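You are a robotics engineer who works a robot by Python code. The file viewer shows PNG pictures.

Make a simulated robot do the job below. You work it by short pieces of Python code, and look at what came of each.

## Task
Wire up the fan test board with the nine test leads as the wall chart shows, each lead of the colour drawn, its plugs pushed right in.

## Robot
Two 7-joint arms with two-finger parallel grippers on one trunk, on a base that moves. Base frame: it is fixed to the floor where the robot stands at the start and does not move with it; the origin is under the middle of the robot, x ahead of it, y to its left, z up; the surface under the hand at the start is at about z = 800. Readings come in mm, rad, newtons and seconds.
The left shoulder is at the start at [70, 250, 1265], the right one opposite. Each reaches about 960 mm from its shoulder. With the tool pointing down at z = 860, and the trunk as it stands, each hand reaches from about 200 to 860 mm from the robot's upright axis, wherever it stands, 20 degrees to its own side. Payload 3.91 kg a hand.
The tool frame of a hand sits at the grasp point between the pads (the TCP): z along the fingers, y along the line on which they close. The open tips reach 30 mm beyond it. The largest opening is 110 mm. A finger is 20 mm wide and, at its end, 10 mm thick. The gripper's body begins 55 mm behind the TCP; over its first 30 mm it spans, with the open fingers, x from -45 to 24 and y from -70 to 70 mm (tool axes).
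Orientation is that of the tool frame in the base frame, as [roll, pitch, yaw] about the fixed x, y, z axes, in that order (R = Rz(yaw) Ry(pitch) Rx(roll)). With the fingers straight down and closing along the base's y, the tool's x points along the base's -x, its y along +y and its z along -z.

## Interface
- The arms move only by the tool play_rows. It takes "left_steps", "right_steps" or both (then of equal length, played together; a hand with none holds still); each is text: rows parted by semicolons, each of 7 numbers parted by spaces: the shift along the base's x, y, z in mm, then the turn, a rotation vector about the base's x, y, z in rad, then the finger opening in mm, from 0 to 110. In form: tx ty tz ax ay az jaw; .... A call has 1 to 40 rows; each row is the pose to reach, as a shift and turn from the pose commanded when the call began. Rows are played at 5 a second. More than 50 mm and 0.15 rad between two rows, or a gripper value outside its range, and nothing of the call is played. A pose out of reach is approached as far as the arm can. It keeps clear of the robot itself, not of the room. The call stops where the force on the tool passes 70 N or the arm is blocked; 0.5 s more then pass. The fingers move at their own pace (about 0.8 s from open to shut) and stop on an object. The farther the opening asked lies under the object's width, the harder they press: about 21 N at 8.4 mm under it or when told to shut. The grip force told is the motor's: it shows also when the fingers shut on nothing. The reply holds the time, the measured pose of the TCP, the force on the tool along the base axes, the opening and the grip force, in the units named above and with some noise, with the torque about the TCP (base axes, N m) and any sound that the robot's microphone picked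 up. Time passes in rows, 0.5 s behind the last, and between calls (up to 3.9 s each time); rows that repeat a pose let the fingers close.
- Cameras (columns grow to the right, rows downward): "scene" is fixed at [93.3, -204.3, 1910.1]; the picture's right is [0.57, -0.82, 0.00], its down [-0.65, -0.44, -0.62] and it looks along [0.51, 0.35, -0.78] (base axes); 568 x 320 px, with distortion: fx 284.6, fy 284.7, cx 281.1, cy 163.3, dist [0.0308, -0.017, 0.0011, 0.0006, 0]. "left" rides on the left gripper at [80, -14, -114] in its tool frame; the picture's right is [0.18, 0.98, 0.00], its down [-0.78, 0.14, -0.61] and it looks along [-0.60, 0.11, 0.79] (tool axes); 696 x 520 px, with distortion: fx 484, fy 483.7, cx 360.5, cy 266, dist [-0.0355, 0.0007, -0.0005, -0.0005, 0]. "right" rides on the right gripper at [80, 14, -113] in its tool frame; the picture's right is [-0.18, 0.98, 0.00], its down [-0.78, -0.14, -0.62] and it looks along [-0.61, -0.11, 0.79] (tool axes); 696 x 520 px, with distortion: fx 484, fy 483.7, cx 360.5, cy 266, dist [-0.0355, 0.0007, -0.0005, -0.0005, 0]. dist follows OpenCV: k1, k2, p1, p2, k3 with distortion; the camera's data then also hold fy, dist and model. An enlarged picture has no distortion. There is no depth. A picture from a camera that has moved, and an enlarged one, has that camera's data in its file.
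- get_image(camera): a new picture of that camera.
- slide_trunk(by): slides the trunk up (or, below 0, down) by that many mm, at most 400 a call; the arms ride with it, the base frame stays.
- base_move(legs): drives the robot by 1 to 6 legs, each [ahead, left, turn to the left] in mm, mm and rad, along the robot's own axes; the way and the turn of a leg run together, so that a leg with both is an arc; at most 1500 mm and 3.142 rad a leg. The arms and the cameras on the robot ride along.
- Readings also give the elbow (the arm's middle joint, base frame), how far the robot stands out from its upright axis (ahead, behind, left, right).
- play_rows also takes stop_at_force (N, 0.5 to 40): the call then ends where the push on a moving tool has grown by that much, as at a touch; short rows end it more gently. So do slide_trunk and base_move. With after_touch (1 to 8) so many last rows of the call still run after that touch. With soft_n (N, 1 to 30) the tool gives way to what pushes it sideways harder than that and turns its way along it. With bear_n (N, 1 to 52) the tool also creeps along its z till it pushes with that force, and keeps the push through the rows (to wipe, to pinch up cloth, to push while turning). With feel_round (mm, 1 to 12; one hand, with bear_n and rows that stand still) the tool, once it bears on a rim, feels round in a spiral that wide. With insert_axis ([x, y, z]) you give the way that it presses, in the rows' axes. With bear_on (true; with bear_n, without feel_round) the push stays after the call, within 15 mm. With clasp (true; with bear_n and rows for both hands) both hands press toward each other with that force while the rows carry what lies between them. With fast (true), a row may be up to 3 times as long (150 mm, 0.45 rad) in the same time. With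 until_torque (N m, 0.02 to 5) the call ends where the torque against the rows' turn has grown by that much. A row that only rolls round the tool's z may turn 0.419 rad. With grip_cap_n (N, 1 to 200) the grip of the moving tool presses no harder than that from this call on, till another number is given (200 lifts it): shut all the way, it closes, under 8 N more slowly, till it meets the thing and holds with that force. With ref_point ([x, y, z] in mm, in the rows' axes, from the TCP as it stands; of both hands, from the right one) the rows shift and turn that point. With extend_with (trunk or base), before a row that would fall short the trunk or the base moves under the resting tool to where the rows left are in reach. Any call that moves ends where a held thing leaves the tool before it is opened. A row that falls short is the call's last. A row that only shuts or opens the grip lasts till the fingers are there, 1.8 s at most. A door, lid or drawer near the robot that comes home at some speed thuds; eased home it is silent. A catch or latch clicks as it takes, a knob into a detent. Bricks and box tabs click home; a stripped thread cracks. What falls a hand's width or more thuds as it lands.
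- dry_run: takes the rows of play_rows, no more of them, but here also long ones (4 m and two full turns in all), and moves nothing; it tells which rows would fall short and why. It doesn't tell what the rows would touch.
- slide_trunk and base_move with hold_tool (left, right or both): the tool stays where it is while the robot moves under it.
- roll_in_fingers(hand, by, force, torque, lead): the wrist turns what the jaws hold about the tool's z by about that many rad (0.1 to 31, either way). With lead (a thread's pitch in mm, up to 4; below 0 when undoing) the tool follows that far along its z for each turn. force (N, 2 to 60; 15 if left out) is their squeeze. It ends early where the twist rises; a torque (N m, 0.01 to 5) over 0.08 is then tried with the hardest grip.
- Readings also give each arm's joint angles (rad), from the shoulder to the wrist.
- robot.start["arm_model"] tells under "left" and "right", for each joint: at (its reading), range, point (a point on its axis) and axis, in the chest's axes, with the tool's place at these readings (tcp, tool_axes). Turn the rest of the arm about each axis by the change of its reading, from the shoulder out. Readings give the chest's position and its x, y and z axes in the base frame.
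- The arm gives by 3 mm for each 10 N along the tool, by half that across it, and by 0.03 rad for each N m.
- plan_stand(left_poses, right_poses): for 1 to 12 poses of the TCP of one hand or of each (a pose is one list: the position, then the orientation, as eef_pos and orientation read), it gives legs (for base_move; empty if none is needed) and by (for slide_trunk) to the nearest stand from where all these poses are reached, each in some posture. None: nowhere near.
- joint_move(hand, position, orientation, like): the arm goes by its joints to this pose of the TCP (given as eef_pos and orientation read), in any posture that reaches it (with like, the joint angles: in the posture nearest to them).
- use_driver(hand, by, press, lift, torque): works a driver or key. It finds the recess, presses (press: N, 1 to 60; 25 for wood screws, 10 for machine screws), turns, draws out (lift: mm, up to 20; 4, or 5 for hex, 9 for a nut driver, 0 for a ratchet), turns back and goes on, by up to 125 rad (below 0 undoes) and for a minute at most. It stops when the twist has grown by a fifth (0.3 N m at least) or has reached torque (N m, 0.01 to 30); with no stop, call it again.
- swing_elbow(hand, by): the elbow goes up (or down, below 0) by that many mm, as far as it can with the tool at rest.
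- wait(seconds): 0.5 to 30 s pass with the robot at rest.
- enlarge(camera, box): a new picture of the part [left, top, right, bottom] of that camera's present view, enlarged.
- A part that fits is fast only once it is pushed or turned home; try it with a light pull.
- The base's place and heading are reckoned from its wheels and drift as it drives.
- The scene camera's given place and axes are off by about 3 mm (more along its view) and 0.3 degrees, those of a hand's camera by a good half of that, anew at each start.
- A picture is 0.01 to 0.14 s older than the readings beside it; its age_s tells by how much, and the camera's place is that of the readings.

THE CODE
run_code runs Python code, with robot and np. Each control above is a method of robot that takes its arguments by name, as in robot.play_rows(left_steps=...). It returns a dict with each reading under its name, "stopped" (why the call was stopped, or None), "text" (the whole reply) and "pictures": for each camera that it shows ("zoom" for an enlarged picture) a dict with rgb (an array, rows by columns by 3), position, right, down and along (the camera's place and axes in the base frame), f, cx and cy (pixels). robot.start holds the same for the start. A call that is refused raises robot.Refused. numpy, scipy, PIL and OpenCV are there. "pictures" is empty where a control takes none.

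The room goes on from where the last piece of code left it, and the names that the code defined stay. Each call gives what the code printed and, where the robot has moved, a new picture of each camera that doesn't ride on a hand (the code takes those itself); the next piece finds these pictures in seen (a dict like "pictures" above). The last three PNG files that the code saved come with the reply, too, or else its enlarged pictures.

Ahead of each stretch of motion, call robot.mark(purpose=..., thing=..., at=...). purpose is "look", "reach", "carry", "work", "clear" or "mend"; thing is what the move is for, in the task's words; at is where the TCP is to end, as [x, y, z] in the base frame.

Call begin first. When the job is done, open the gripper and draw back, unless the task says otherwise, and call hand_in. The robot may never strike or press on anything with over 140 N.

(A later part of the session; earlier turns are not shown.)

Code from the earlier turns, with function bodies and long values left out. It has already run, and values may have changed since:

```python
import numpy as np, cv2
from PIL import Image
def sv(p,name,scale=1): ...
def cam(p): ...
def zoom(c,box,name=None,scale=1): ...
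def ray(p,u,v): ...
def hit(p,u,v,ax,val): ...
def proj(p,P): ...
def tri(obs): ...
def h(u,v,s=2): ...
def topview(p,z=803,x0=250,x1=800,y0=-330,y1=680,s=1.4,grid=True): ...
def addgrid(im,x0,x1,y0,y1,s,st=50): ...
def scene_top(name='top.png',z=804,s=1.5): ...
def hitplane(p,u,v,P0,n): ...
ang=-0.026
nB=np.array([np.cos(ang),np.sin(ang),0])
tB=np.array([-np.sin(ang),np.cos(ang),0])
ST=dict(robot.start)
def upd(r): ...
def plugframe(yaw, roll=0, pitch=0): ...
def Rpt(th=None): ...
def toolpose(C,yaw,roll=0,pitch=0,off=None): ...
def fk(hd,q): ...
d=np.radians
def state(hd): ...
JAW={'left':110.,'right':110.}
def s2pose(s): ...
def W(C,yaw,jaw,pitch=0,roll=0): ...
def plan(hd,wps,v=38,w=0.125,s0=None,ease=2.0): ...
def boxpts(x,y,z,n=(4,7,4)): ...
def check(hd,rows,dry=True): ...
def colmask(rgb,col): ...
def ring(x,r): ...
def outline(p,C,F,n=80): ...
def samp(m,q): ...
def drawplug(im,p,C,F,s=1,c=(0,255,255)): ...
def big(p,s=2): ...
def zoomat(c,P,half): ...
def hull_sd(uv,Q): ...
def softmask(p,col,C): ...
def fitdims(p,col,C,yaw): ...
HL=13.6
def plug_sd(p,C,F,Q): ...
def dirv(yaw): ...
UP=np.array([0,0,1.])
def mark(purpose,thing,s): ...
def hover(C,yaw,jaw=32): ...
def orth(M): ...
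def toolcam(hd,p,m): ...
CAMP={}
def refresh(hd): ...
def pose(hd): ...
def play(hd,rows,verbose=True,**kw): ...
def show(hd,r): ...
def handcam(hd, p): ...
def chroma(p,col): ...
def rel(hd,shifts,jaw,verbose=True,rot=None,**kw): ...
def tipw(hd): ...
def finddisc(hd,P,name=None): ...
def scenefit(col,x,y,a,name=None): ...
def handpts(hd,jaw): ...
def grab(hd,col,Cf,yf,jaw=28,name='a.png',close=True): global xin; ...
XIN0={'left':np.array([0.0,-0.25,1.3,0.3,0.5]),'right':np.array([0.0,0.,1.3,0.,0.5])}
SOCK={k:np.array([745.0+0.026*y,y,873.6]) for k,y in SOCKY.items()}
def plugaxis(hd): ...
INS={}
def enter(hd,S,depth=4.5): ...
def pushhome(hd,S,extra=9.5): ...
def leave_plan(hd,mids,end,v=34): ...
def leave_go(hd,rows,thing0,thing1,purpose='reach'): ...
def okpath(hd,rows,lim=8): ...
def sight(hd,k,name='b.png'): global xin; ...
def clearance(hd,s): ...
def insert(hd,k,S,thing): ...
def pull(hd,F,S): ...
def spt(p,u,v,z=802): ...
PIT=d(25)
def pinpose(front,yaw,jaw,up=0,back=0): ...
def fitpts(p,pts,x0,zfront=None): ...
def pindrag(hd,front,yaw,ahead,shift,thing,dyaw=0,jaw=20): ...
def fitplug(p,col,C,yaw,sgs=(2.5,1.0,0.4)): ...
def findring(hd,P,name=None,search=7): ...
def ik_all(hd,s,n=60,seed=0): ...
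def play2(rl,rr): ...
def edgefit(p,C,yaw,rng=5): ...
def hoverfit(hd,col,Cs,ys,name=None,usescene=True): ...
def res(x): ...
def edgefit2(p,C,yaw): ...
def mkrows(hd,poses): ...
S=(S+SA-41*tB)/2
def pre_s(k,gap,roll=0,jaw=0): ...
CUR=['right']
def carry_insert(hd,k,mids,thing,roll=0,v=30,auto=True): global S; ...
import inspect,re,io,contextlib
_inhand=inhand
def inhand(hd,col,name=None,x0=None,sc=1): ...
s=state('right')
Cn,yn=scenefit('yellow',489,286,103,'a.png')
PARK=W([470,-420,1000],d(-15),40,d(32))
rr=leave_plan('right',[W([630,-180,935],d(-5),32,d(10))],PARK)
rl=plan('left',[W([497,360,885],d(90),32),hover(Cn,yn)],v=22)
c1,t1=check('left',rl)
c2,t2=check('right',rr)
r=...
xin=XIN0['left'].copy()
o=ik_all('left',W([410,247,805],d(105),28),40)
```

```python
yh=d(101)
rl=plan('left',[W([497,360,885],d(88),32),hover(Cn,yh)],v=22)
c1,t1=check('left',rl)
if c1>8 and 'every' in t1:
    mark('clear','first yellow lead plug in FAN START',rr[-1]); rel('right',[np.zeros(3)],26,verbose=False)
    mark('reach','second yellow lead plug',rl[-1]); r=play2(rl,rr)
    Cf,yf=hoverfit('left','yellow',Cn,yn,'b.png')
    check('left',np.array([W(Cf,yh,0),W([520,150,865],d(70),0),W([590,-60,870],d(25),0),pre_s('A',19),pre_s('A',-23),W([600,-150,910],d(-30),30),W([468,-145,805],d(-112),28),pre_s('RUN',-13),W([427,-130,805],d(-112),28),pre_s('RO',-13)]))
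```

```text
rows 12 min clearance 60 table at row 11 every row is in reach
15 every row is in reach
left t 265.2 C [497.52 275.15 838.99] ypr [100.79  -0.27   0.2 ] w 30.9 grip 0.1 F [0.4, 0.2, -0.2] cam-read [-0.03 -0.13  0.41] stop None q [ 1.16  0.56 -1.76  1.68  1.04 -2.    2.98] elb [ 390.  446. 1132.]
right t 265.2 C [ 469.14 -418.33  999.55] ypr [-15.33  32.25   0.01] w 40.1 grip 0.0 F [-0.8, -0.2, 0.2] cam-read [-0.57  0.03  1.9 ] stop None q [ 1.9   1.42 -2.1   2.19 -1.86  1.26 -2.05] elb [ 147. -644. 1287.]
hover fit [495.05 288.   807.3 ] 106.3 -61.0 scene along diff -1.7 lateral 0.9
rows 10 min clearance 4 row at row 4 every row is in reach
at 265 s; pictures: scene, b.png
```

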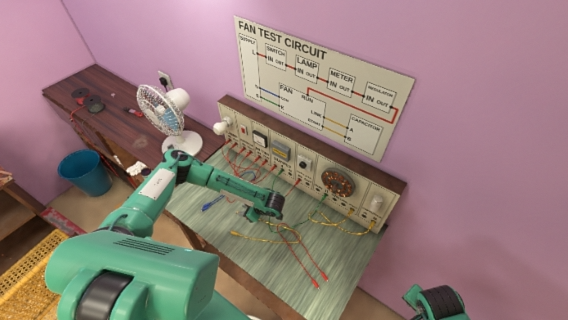

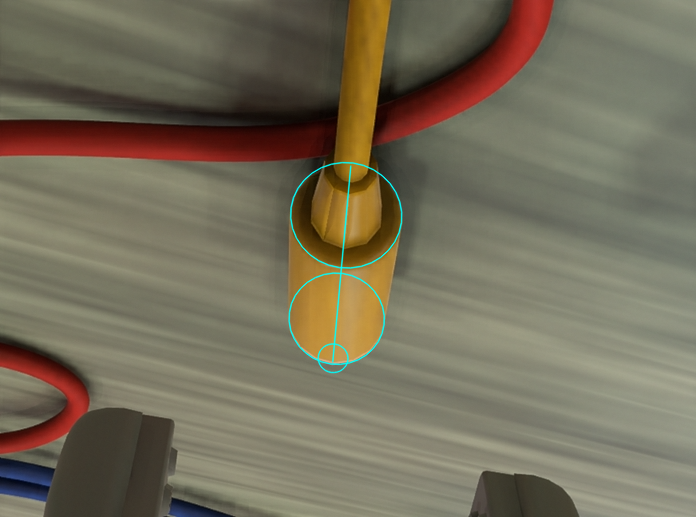

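```python
mark('reach','second yellow lead plug',W(Cf,yh,0)); r=grab('left','yellow',Cf,state('left')[3],jaw=30)
s=state('left')
if abs(xin[0])<4.5 and 10<ST['left_width']<12 and INS['score']<-45:
    ok=carry_insert('left','A',[W(s[:3]+[5,0,26],d(97),0),W([585,245,870],d(55),0),W([640,110,884],d(10),0),W([645,-60,884],d(-8),0),W([668,-155,876],d(-3),0)],'second yellow lead plug into CAPACITOR A',v=30)
    scene_top()
```

```text
touch: C [496.82 286.23 805.9 ] read z 806.9 F [0.8, 0.4, -0.1] stopped in row 13 (l
grip 11.1 20.6 [-0.5, -0.1, 0.3]
in hand: centre [ 2.69 -0.02  1.23] yaw,pitch [0.95 0.35] tip [29.29  0.42  1.07] score -60.1
rows 25 min clearance 35 table at row 0 every row is in reach
left t 274.4 C [ 688.29 -167.39  871.1 ] ypr [-1.45 -0.1  -0.4 ] w 11.2 grip 20.7 F [0.0, 0.0, -0.8] cam-read [-1.34 -3.49  0.47] stop None q [ 1.35 -0.15 -1.96  1.17  0.62 -1.13  1.74] elb [ 451.  172. 1181.]
in hand: centre [ 0.01 -0.21  1.03] yaw,pitch [-0.  -0.4] tip [26.61 -0.21  1.21] score -48.5
A [ 740.69 -165.8   875.62] score [50. 20.] gap 25.7 lat [0.08 3.13 3.25]
gap 25.7 lat [0.08 3.13 3.25] turn [ 0.  0. -0.]
entered: F [-1.9 -0.2 -0.7] tip depth 4.1 None []
pushed: F [-19.6   5.4   2.5] tip depth 14.7 None ['heard: snap']
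pull: F [2.0, -1.2, 2.8] tip depth 15.4 []
at 279 s; pictures: scene, ab.png, c.png, top.png
```

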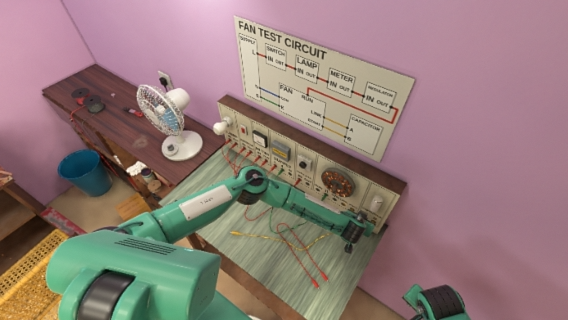

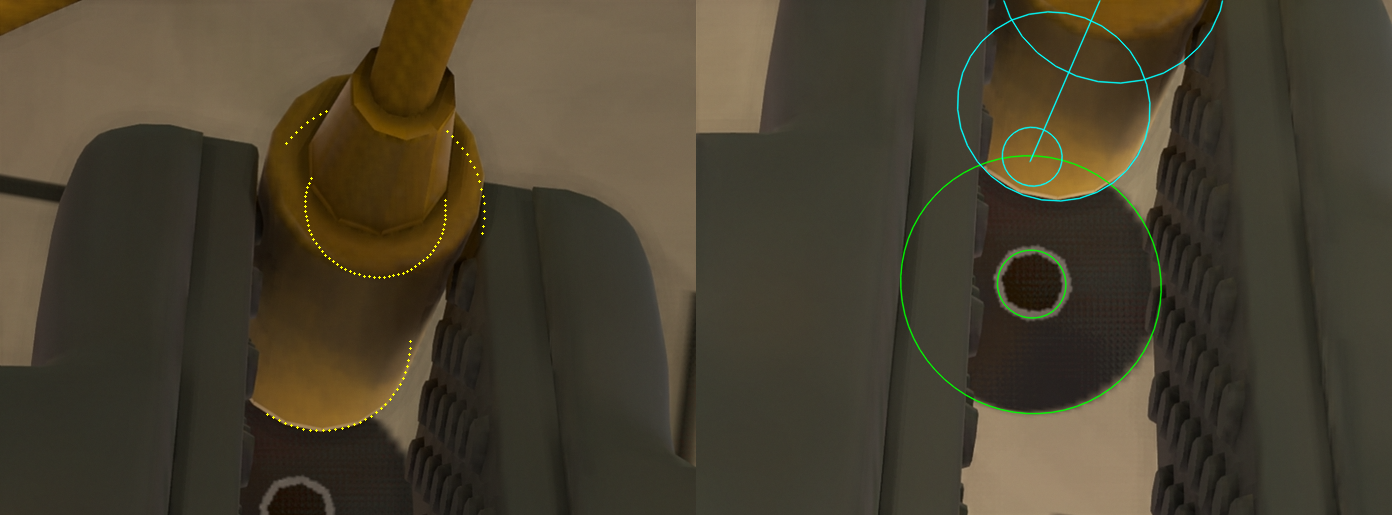

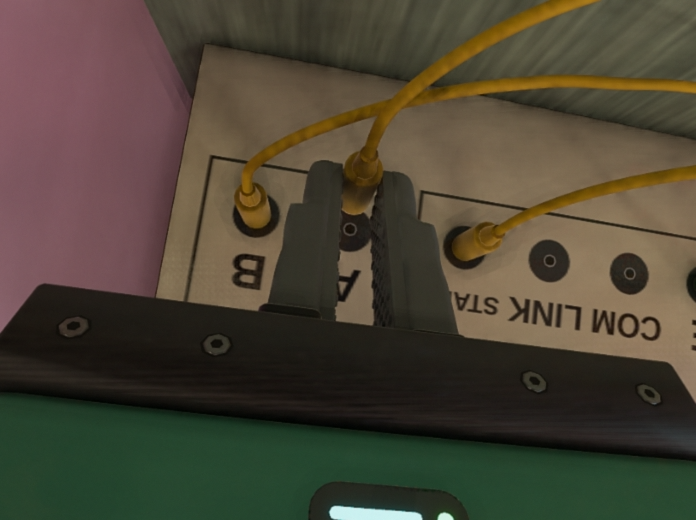

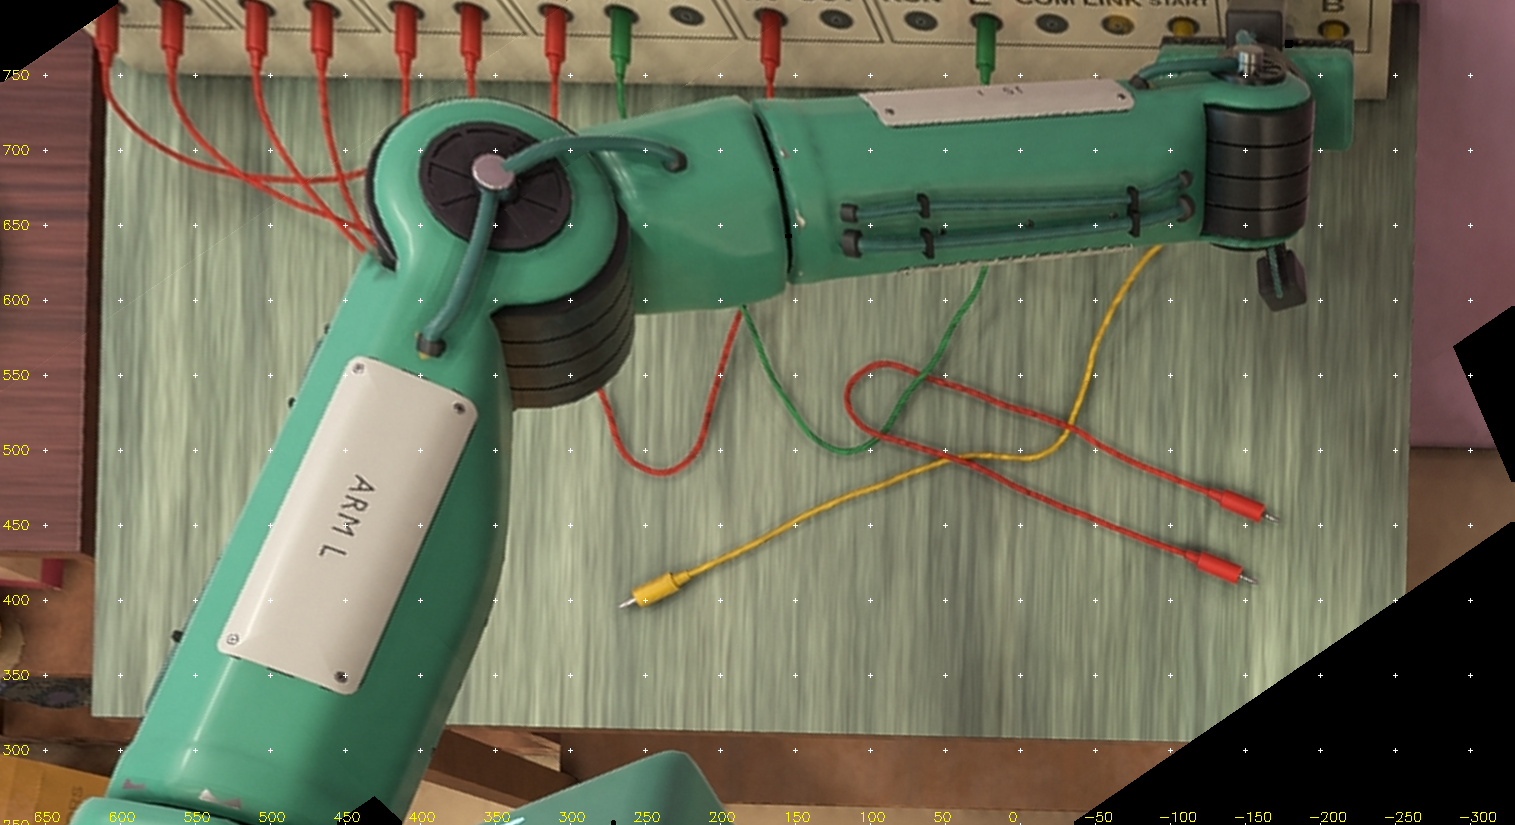

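```python
_inh0=_inhand
def inhand(hd,col,name=None,x0=None,sc=1):
    x0=XIN0[hd] if x0 is None else np.array(x0,float); best=None
    for dx,dz,dp in((0,0,0),(-1.5,-0.8,-6),(-2,-2,-12)):
        b=io.StringIO()
        with contextlib.redirect_stdout(b): x=_inh0(hd,col,None,x0+[dx,0,dz,0,dp],sc)
        scv=float(b.getvalue().split('score')[1])
        if best is None or scv<best[0]-1.5: best=(scv,x0+[dx,0,dz,0,dp])
        if best[0]<-57: break
    b=io.StringIO()
    with contextlib.redirect_stdout(b): x=_inh0(hd,col,name,best[1],sc)
    print(b.getvalue().strip()); INS['score']=best[0]; return x
xin=inhand('left','yellow'); finddisc('left',S,'c.png')
Cn,yn=scenefit('red',465,-148,-112); Cn=Cn+[-1,0,0]
rows=leave_plan('left',[W([620,-160,912],d(-35),30,d(5)),W([510,-135,880],d(-92),32,d(3))],hover(Cn,yn))
print([round(clearance('left',x)[0]) for x in rows])
if okpath('left',rows,5):
    leave_go('left',rows,'second yellow lead plug in CAPACITOR A','fifth red lead plug')
    Cf,yf=hoverfit('left','red',Cn,yn,'b.png')
    if np.linalg.norm(Cf-Cn)<7: r=grab('left','red',Cf,yf)
```

```text
in hand: centre [-4.62 -0.4   1.15] yaw,pitch [1.14 2.59] tip [21.95  0.13 -0.05] score -52.7
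plug [ 468.84 -146.24  806.8 ] -112.4 (0.13, 0.22)
[10, 29, 53, 66, 67, 70, 74, 79, 84, 89, 93, 97, 101, 105, 109, 98, 80, 65, 60]
rows 19 min clearance 10 row at row 0 every row is in reach
left t 284.1 C [ 471.86 -133.88  838.85] ypr [-112.22   -0.22   -0.28] w 31.2 grip 0.1 F [0.1, 0.0, 0.8] cam-read [-0.62  1.67 -0.62] stop None q [ 1.69 -0.07 -2.56  1.52  0.51  0.41  0.89] elb [ 470.  214. 1302.]
hover fit [ 468.1  -142.01  806.79] -112.3 -54.7 scene along diff 3.4 lateral 0.8
touch: C [ 468.84 -142.31  804.77] read z 805.4 F [0.0, -0.2, 0.7] stopped in row 13 (l
grip 10.9 20.9 [0.2, 0.3, -0.5]
in hand: centre [-0.53 -0.27  1.14] yaw,pitch [-1.03  0.51] tip [26.06 -0.75  0.9 ] score -56.3
at 288 s; pictures: scene, c.png, b.png, a.png
```

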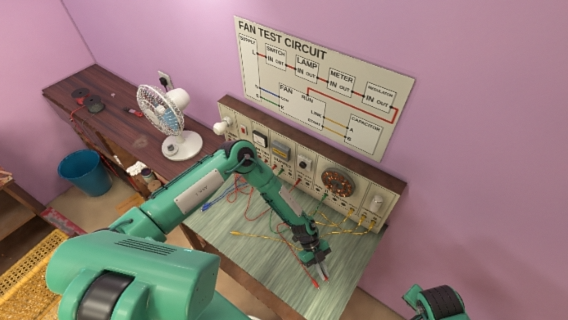

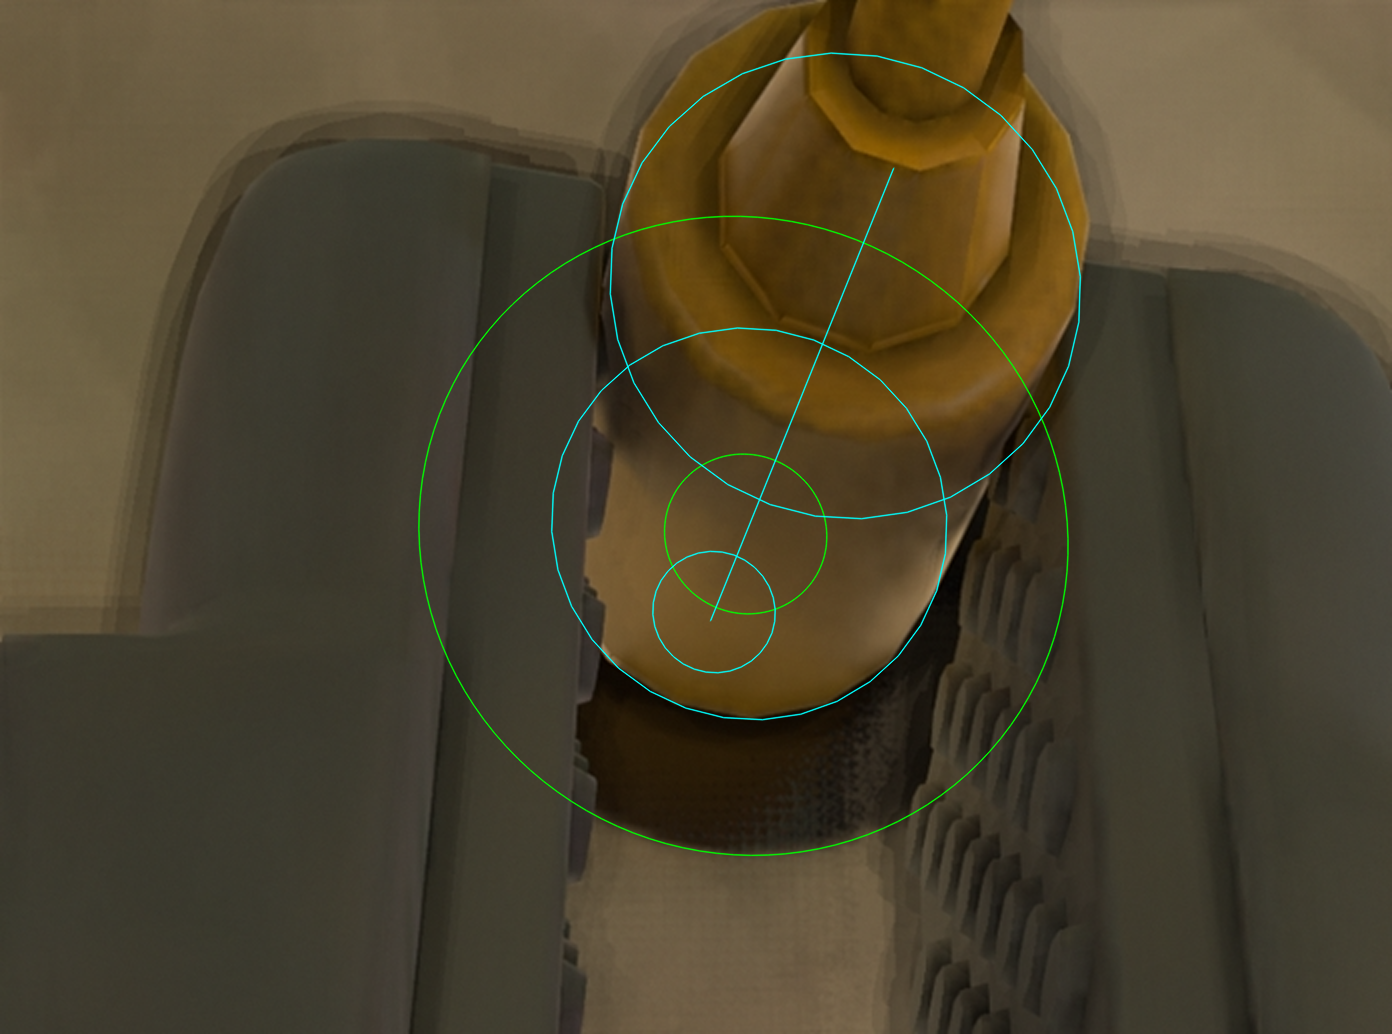

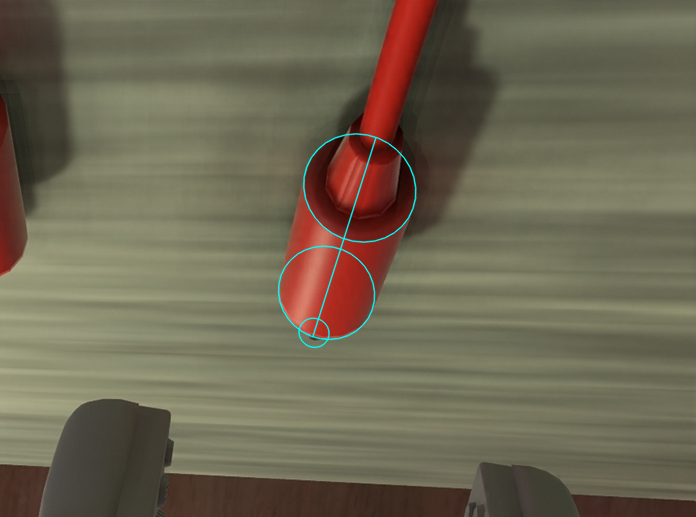

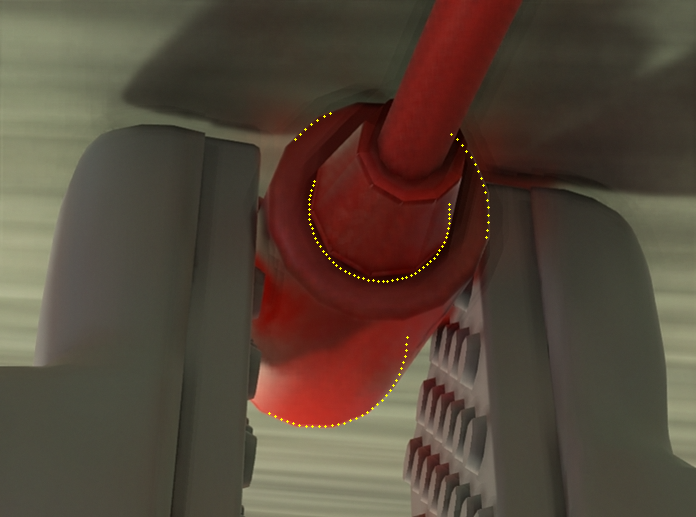

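```python
def carry_insert(hd,k,mids,thing,roll=0,v=30,auto=True):
    global S
    CUR[0]=hd; rows=plan(hd,mids+[pre_s(k,19,roll)],v=v)
    if not okpath(hd,rows): return False
    mark('carry',thing,rows[-1]); r=play(hd,rows)
    if r['stopped']: return False
    x_before=xin.copy(); S,sc=sight(hd,k); e=S-tipw(hd)
    im=np.hstack([np.array(Image.open('a.png'))[:515],np.array(Image.open('b.png'))[:515]]); Image.fromarray(im).save('ab.png'); sv(CAMP[hd][2],'c.png',1)
    if auto and sc[0]>5 and sc[1]>7 and np.linalg.norm(e-(e@nB)*nB)<5.5 and np.abs(xin[3:]).max()<4.5 and INS['score']<-54 and abs(xin[0]-x_before[0])<1.6: return insert(hd,k,S,thing)
    print('NOT INSERTED'); return False
s=state('left')
ok=carry_insert('left','RUN',[W(s[:3]+[4,0,26],d(-108),0),W([570,-110,872],d(-65),0),W([645,0,884],d(-18),0),W([672,47,877],d(-4),0)],'fifth red lead plug into FAN RUN',v=28)
scene_top()
```

```text
rows 19 min clearance 33 table at row 0 every row is in reach
left t 292.5 C [700.03  50.18 873.09] ypr [-1.5  -0.13  0.11] w 11.2 grip 21.3 F [-0.5, 0.0, -0.3] cam-read [-0.52 -2.01  0.06] stop None q [ 1.37  0.37 -1.93  1.6   0.47 -1.08  1.69] elb [ 444.  375. 1186.]
in hand: centre [-1.55 -0.28  1.24] yaw,pitch [-0.76 -0.61] tip [25.05 -0.63  1.53] score -62.5
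RUN [746.35  52.02 874.94] score [41.2 16.6] gap 21.2 lat [0.1  3.68 0.26]
gap 21.2 lat [0.1  3.68 0.26] turn [0.02 0.73 0.77]
entered: F [-2.6  0.3  1.9] tip depth 4.9 None []
pushed: F [-24.9   4.7   2.9] tip depth 14.2 None ['heard: snap']
pull: F [1.0, -0.1, -0.9] tip depth 13.2 []
at 298 s; pictures: scene, ab.png, c.png, top.png
```

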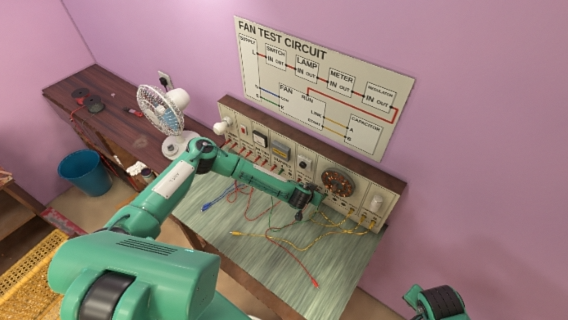

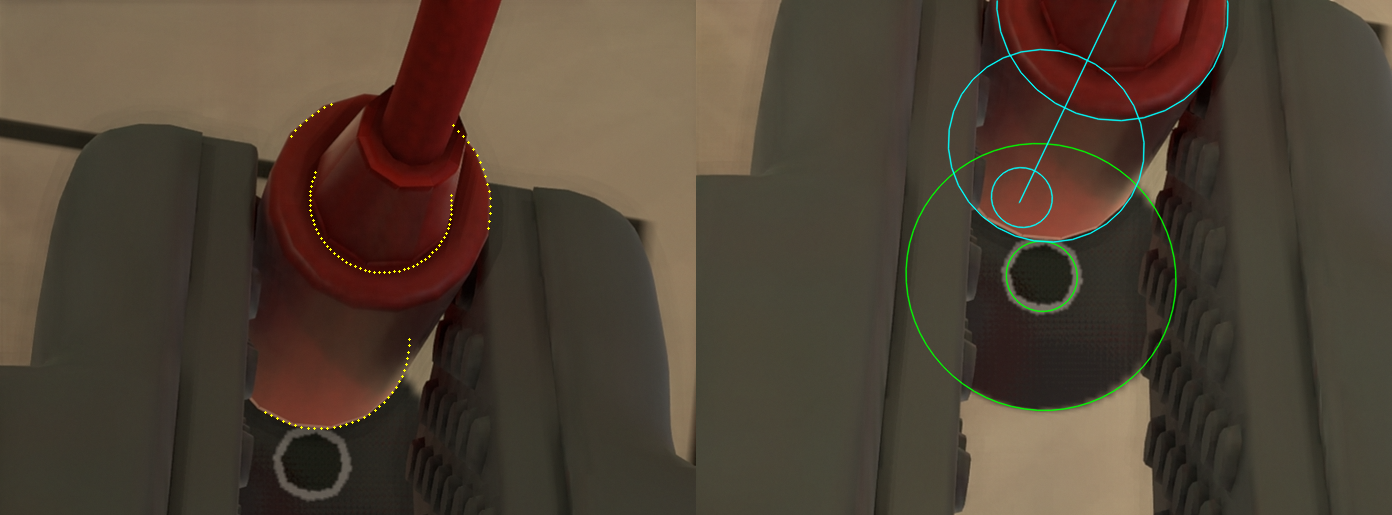

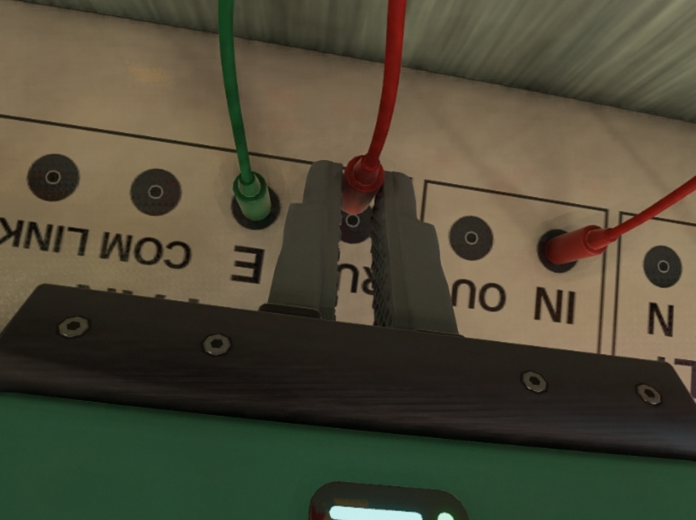

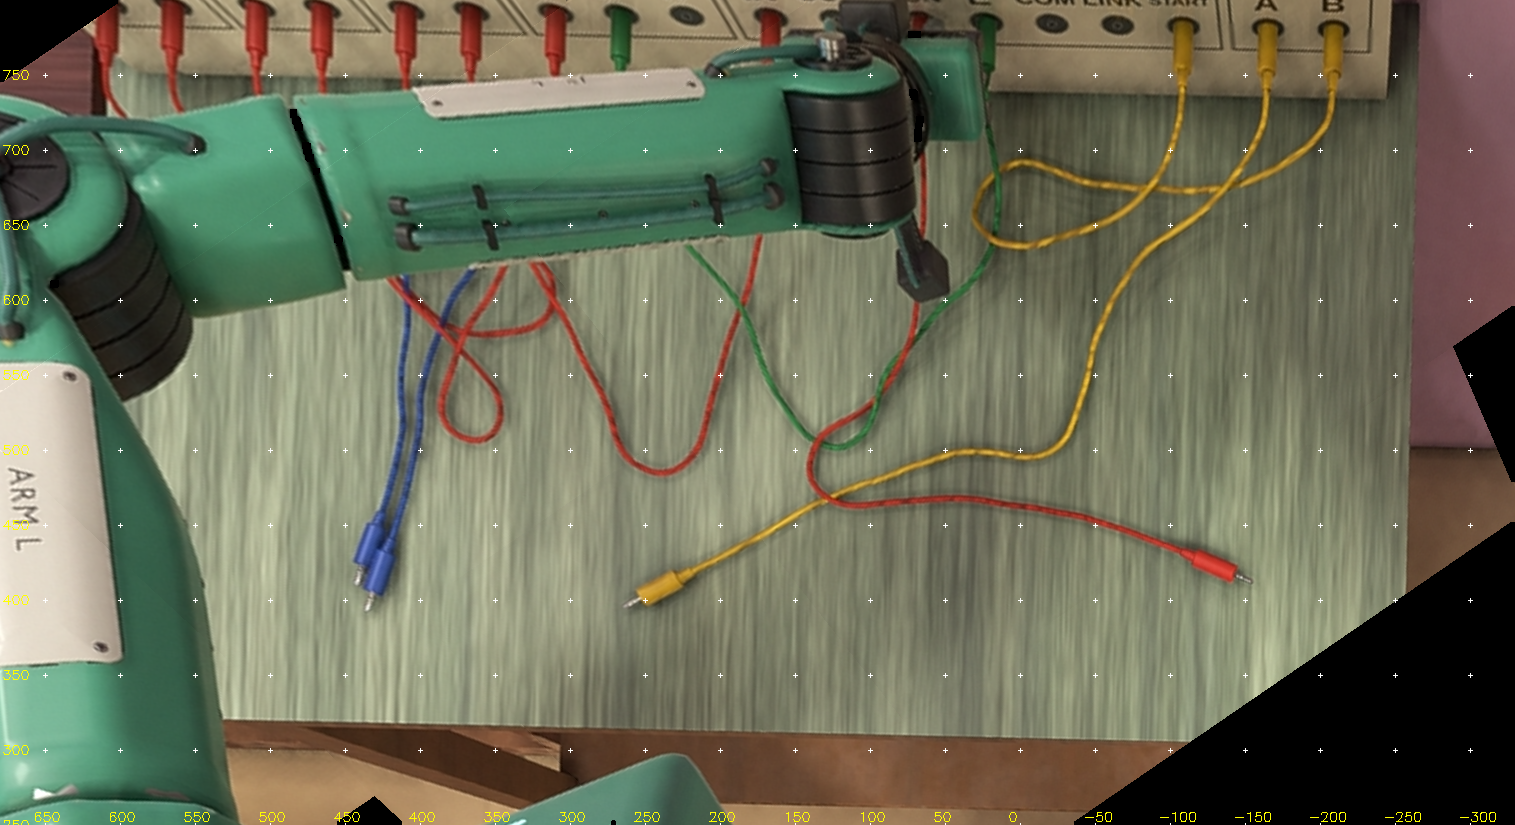

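```python
Cn,yn=scenefit('red',424,-129,-113); Cn=Cn+[-1,2,0]
rows=leave_plan('left',[W([610,10,915],d(-35),30,d(5)),W([470,-100,882],d(-95),32,d(3))],hover(Cn,yn))
print([round(clearance('left',x)[0]) for x in rows])
if okpath('left',rows,5):
    leave_go('left',rows,'fifth red lead plug in FAN RUN','fifth red lead, free plug')
    Cf,yf=hoverfit('left','red',Cn,yn,'b.png')
    if np.linalg.norm(Cf-Cn)<7:
        r=grab('left','red',Cf-1.0*dirv(yf),yf); s=state('left')
        if abs(xin[0])<4.5 and 10<ST['left_width']<12 and INS['score']<-48:
            ok=carry_insert('left','RO',[W(s[:3]+[5,0,26],d(-109),0),W([555,-85,872],d(-62),0),W([640,45,886],d(-16),0),W([672,101,877],d(-4),0)],'fifth red lead plug into REGULATOR OUT',v=28)
            scene_top()
```

```text
plug [ 428.82 -127.86  806.8 ] -113.4 (0.13, 0.2)
[13, 33, 54, 66, 76, 82, 91, 103, 111, 107, 108, 113, 122, 123, 115, 104, 84, 66, 60]
rows 19 min clearance 13 stator at row 0 every row is in reach
left t 302.5 C [ 432.36 -113.22  838.45] ypr [-113.52    0.3     0.05] w 31.5 grip 0.0 F [-0.1, -0.8, 0.3] cam-read [-1.46  0.24  1.94] stop None q [ 1.71 -0.02 -2.56  1.67  0.58  0.33  0.76] elb [ 469.  233. 1307.]
hover fit [ 427.78 -122.76  808.07] -113.5 -57.8 scene along diff 3.0 lateral 0.5
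touch: C [ 429.56 -123.19  805.46] read z 805.9 F [0.7, 0.1, 0.4] stopped in row 15 (l
grip 11.3 21.1 [-0.8, -0.3, 0.6]
in hand: centre [ 1.66 -0.01  0.94] yaw,pitch [ 0.77 -0.31] tip [28.26  0.35  1.08] score -64.3
rows 20 min clearance 33 table at row 0 every row is in reach
left t 311.1 C [700.63 104.   871.94] ypr [-1.79  0.15 -0.4 ] w 11.3 grip 20.8 F [0.6, 0.6, -0.7] cam-read [-0.29 -0.8  -1.62] stop None q [ 1.23  0.53 -1.73  1.66  0.41 -1.08  1.51] elb [ 406.  436. 1146.]
in hand: centre [ 0.83 -0.13  1.29] yaw,pitch [0.28 0.32] tip [27.43 -0.    1.14] score -62.7
RO [747.74 105.5  873.74] score [40.4 15.5] gap 19.6 lat [0.07 2.86 0.73]
gap 19.6 lat [0.07 2.86 0.73] turn [-0. -0.  0.]
entered: F [-2.2  0.3 -0.6] tip depth 3.8 None []
pushed: F [-20.4   3.6   4.2] tip depth 12.1 None ['heard: snap']
pull: F [1.9, 3.0, 0.4] tip depth 12.8 []
at 316 s; pictures: scene, ab.png, c.png, top.png
```

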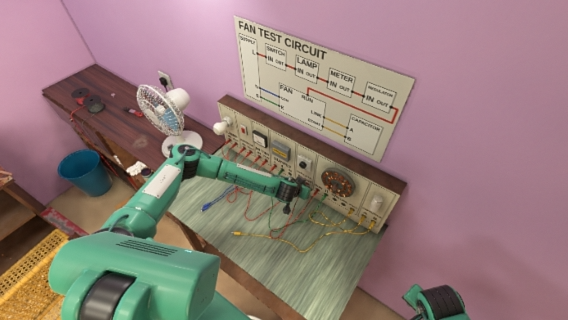

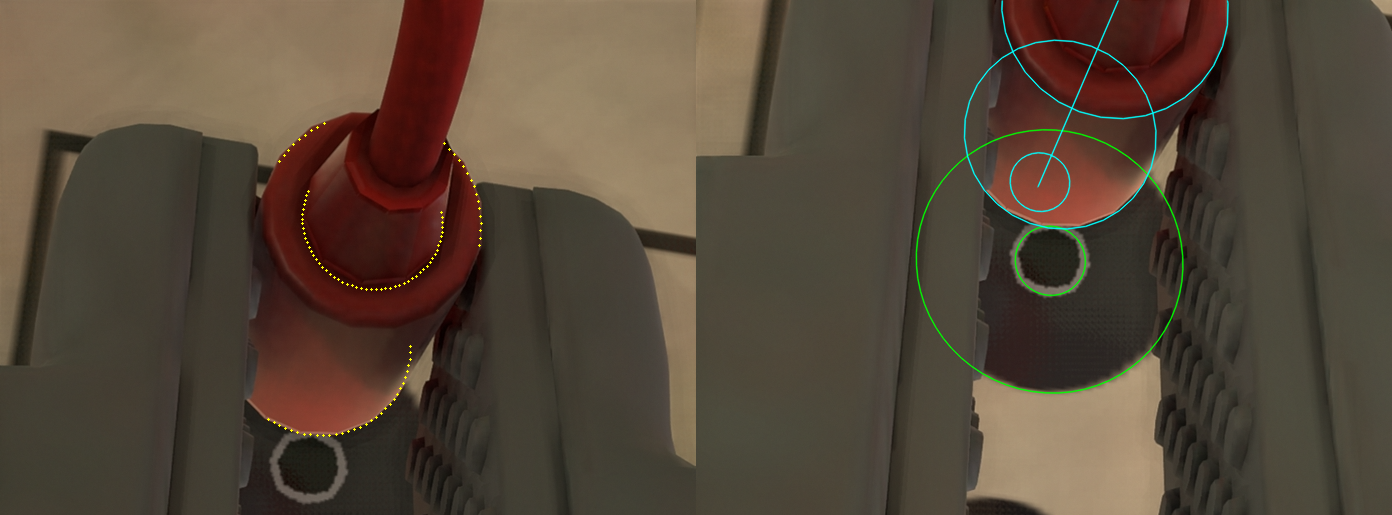

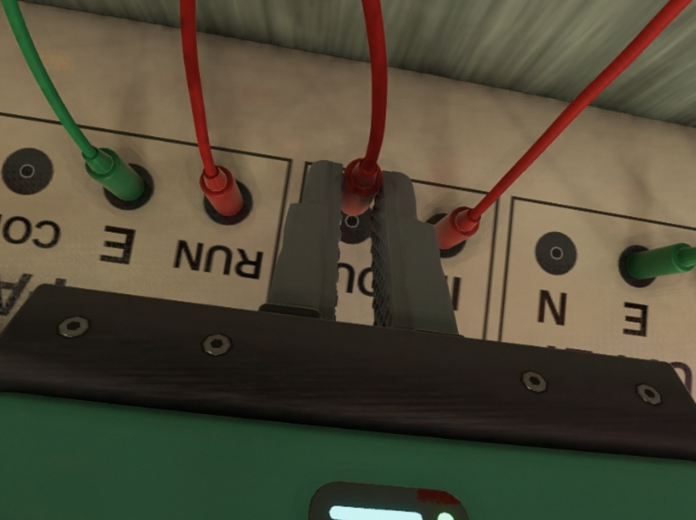

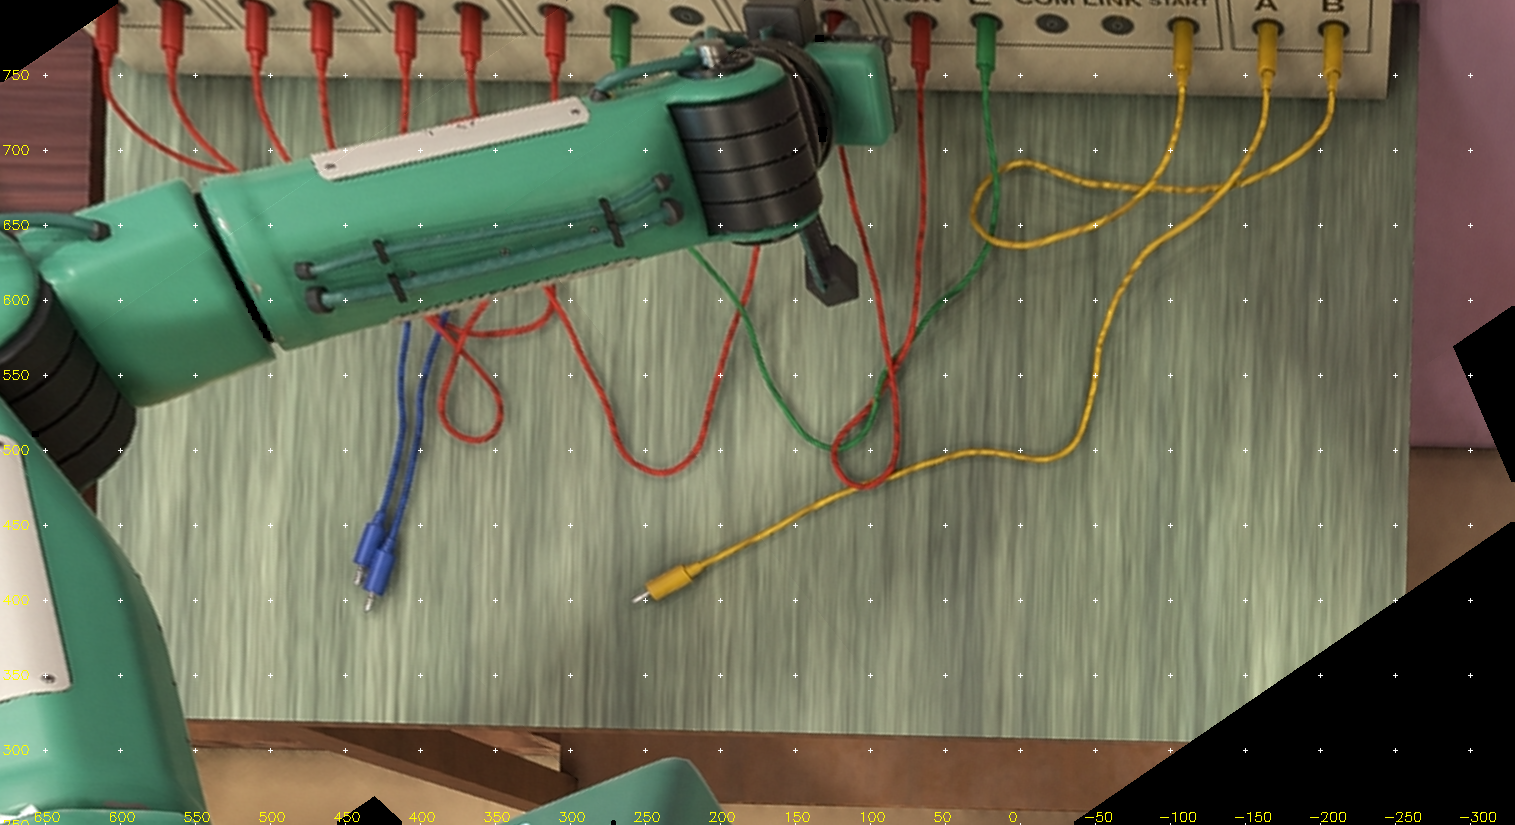

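```python
refresh('right')
CY,yY=scenefit('yellow',412,234,118)
pz=zoomat('scene',[430,430,802],30); sv(pz,'a.png',2)
fU=spt(pz,492,380); yU=np.arctan2(*(spt(pz,436,413)-spt(pz,635,300))[[1,0]])-2*np.pi; print(fU,np.degrees(yU),'U2 tip',spt(pz,470,343))
tail=[pinpose(fU,yU,20),W([370,370,830],d(-175),0,PIT),W([370,150,850],d(-115),0,PIT),W([350,-150,880],d(-110),0,d(15)),W([320,-340,900],d(-108),0,d(5)),W([480,-200,805],d(-70),0,PIT),W([470,-180,805],d(-70),28),W([600,-90,880],d(-30),0),pre_s('COM',-13)]
for name,mids in dict(a=[W([620,140,915],d(-45),24,0),W([510,290,900],d(-115),22,0),W([430,410,870],d(-180),20,d(18))],
                      b=[W([620,120,925],d(-40),24,d(-10)),W([520,230,915],d(-100),22,d(-12)),W([440,390,880],d(-170),20,d(12))]).items():
    rl=leave_plan('left',mids,pinpose(fU,yU,20,up=30,back=5)); print(name,len(rl)); check('left',np.array(list(rl[::2])+[rl[-1]]+tail[:3]))
```

```text
plug [418.04 235.91 806.8 ] 118.2 (0.16, -0.16)
[412.22 433.83 806.9 ] -199.73279132264196 U2 tip [416.43 445.04 806.9 ]
a 32
rows 20 min clearance 14 row at row 0 every row is in reach
b 32
rows 20 min clearance 14 row at row 0 every row is in reach
at 316 s; pictures: scene, a.png
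```

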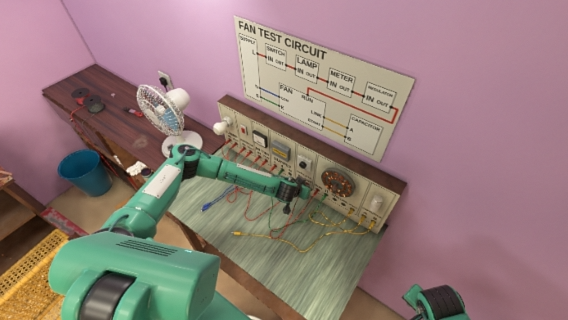

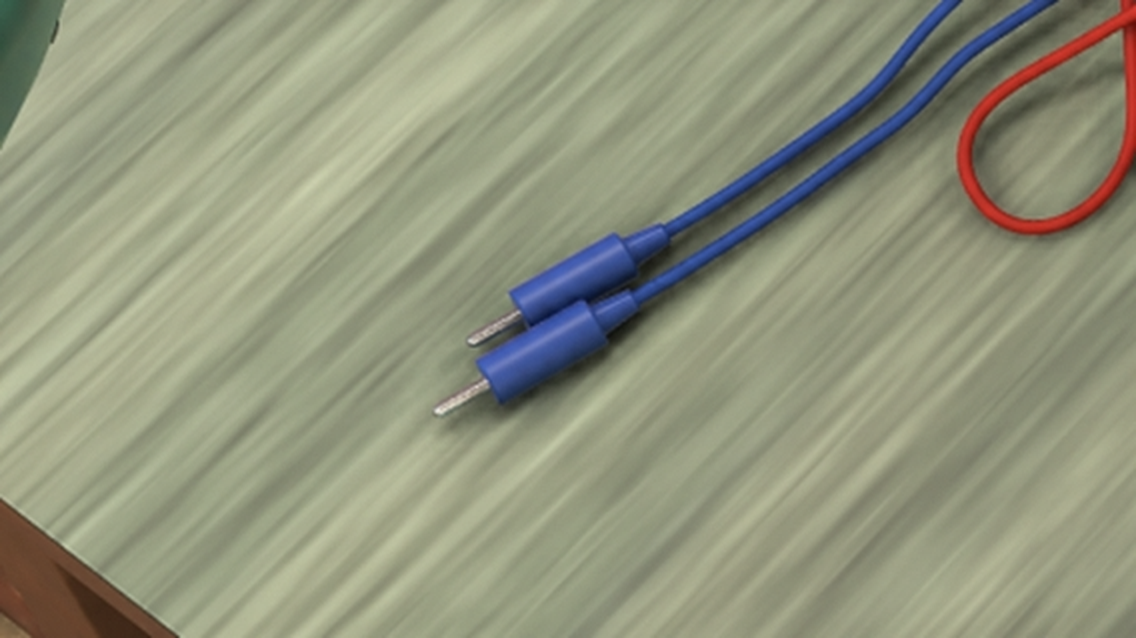

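```python
scene_top()
print(state('left'),state('right'))
```

```text
[733.07 105.45 873.95  -0.02  -0.     0.    11.3 ] [ 469.88 -419.93  998.64   -0.27    0.56   -0.     40.1 ]
at 316 s; pictures: top.png
```

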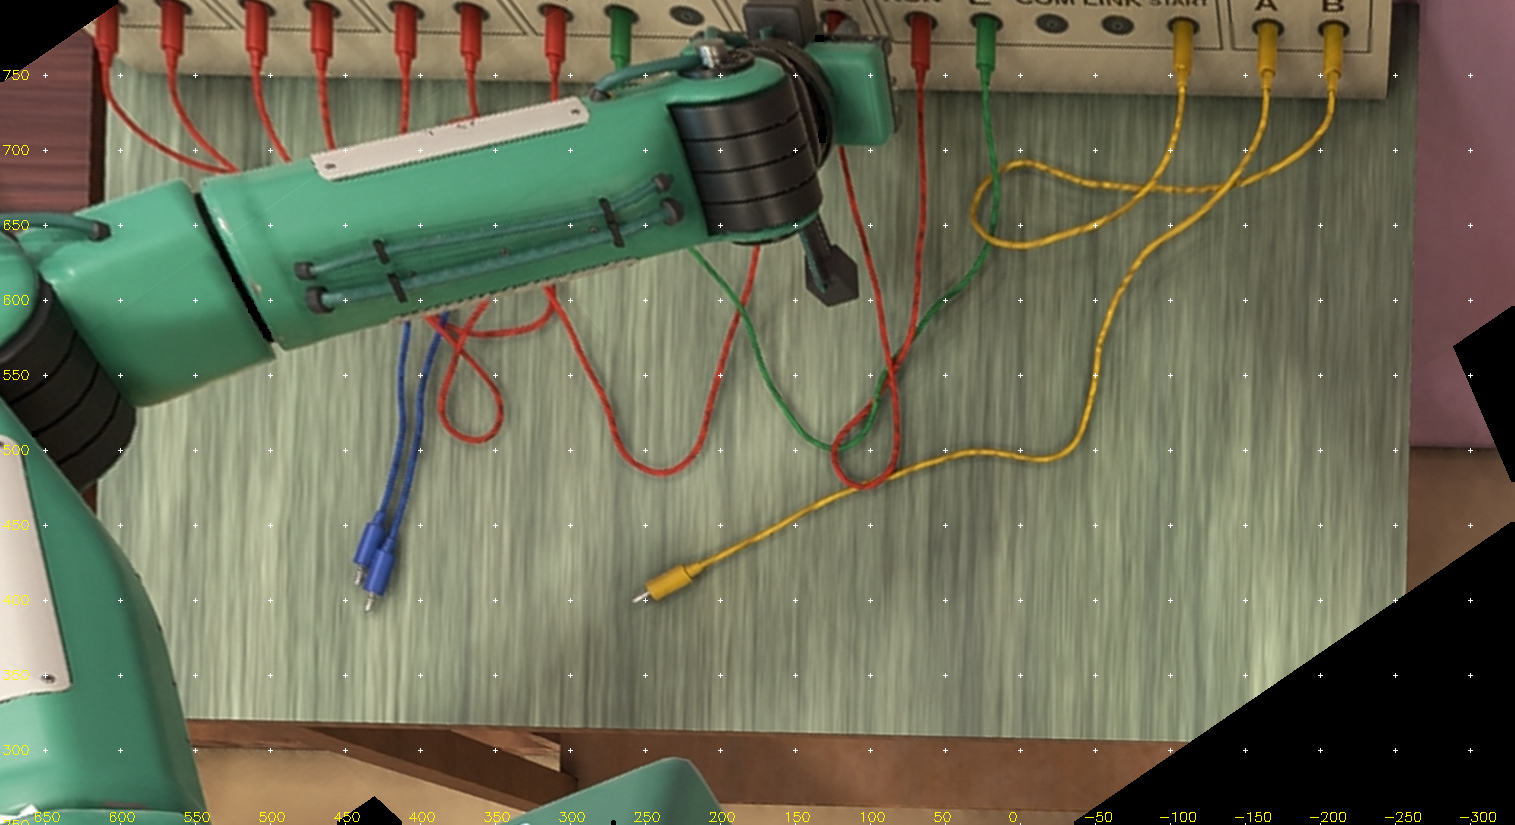

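```python
print(ST['right_joint angles'],ST['left_joint angles'])
CYr=CY+np.array([-2,1.5,0]); print(CYr,np.degrees(yY))
for mids in ([W([480,-100,930],d(30),36,d(10)),W([450,120,880],d(90),33)],
             [W([500,-150,940],d(25),36,d(15)),W([480,80,890],d(80),33)],
             [W([520,-100,930],d(10),36,d(15)),W([500,100,900],d(50),33),W([450,200,865],d(100),32)]):
    rr=plan('right',mids+[hover(CYr,yY,32)],v=40)
    check('right',rr)
```

```text
[1.904, 1.421, -2.096, 2.192, -1.85, 1.271, -2.056] [1.253, 0.49, -1.737, 1.557, 0.443, -1.031, 1.48]
[416.04 237.41 806.8 ] 118.22006136695012
rows 23 min clearance 60 table at row 22 every row is in reach
rows 23 min clearance 60 table at row 22 every row is in reach
rows 26 min clearance 60 table at row 25 every row is in reach
at 316 s; pictures: scene
```

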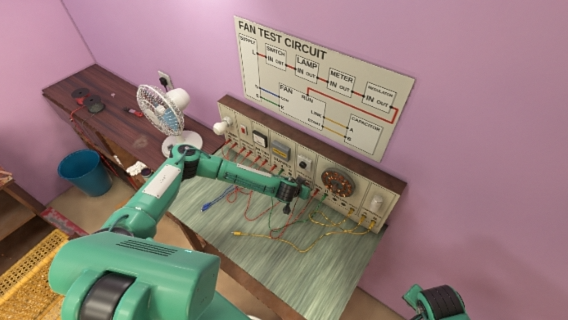

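```python
rl=leave_plan('left',[W([620,140,915],d(-45),24,0),W([510,290,900],d(-115),22,0),W([430,410,870],d(-180),20,d(18))],pinpose(fU,yU,20,up=30,back=5))
rr=plan('right',[W([500,-150,940],d(25),36,d(15)),W([480,80,890],d(80),33),hover(CYr,yY,32)],v=40)
s0=state('right'); s0[6]=JAW['right']
rr=np.array([s0]*(len(rl)-len(rr))+list(rr))
print(len(rl),len(rr),min(np.linalg.norm(a[:3]-b[:3]) for a,b in zip(rl,rr)))
kw=dict(left_steps=mkrows('left',[s2pose(s) for s in rl]),right_steps=mkrows('right',[s2pose(s) for s in rr]))
t=robot.dry_run(**kw)['text']; print(t)
if 'every row' in t:
    mark('clear','red lead plug in REGULATOR OUT',rl[2]); rel('left',[np.zeros(3)],26,verbose=False)
    mark('reach','yellow lead plug (right hand), blue lead plug (left hand)',rr[-1])
    r=play2(rl,rr)
    print(ST['right_joint angles'])
    Cf,yf=hoverfit('right','yellow',CYr,yY,'b.png')
    sv(CAMP['left'][2],'c.png',1)
```

```text
32 32 209.56012653188424
every row is in reach
32 every row is in reach
left t 325.7 C [408.63 438.68 834.09] ypr [160.63  24.82  -0.02] w 20.5 grip 0.0 F [0.3, -0.3, -0.2] cam-read [0.16 0.43 0.78] stop None q [ 1.07  1.23 -1.58  1.88  1.37 -1.5  -2.79] elb [ 204.  621. 1193.]
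right t 325.7 C [421.61 229.33 838.49] ypr [118.21   0.15   0.38] w 32.5 grip 0.1 F [0.2, 0.8, 0.1] cam-read [1.05 1.13 2.13] stop None q [ 1.7  -0.31 -2.57  1.44 -2.51 -0.43 -2.25] elb [ 444. -115. 1299.]
[1.698, -0.314, -2.567, 1.435, -2.508, -0.431, -2.25]
hover fit [418.63 238.19 807.72] 118.4 -60.7 scene along diff 0.8 lateral 1.9
at 326 s; pictures: scene, b.png, c.png
```

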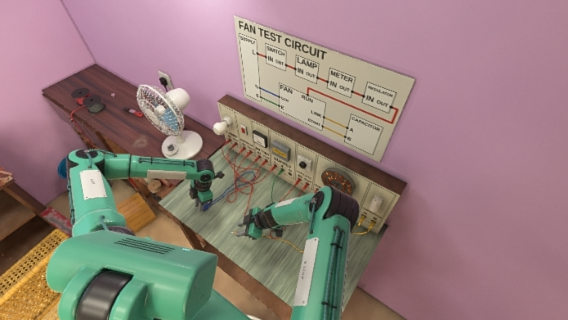

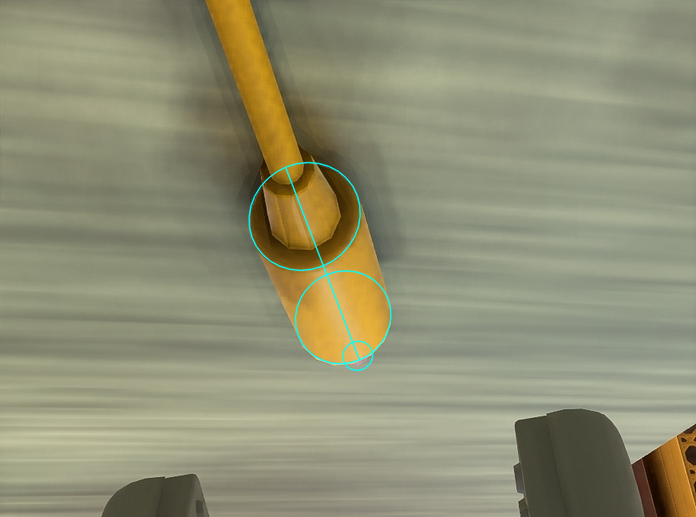

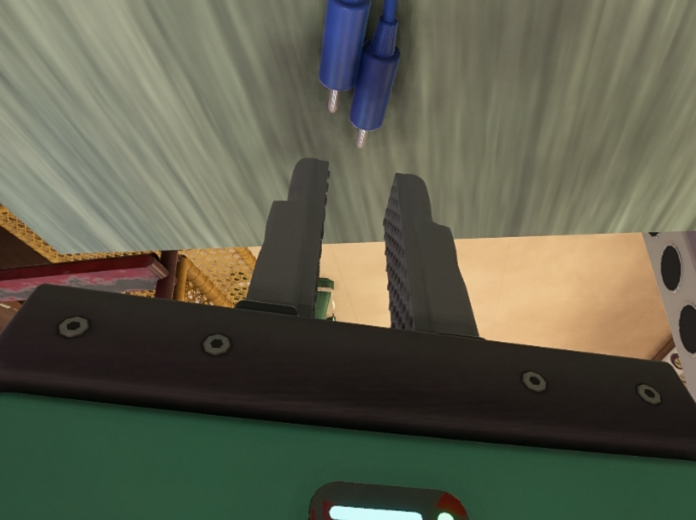

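```python
CUR[0]='right'
mids=[W([412,222,833],d(110),0),W([412,95,860],d(55),0),W([510,-50,875],d(2),0),W([660,-69,876],ang,0)]
s_=W(Cf,yf,0)
rows=plan('right',[W(Cf+[0,0,1],yf,0)]+mids+[pre_s('LINK',19,0)],v=45)
ok=okpath('right',rows)
if ok:
    mark('reach','yellow lead plug',W(Cf,yf,0))
    r=grab('right','yellow',Cf-2.0*dirv(yf),yf)
```

```text
rows 24 min clearance 36 shaft at row 23 right hand would fall short: row 11, 12, 13, 14, 15, 16, 17, 18, 19, 20, 21, 22, 23, 24 (row 11: joint 5 at its end (1 is at the shoulder); short by 5.0 mm and 0.035 rad; another posture of the arm reaches the last pose; with extend_with the robot looks for a place from which the rows are in reach)
at 326 s; pictures: scene
```

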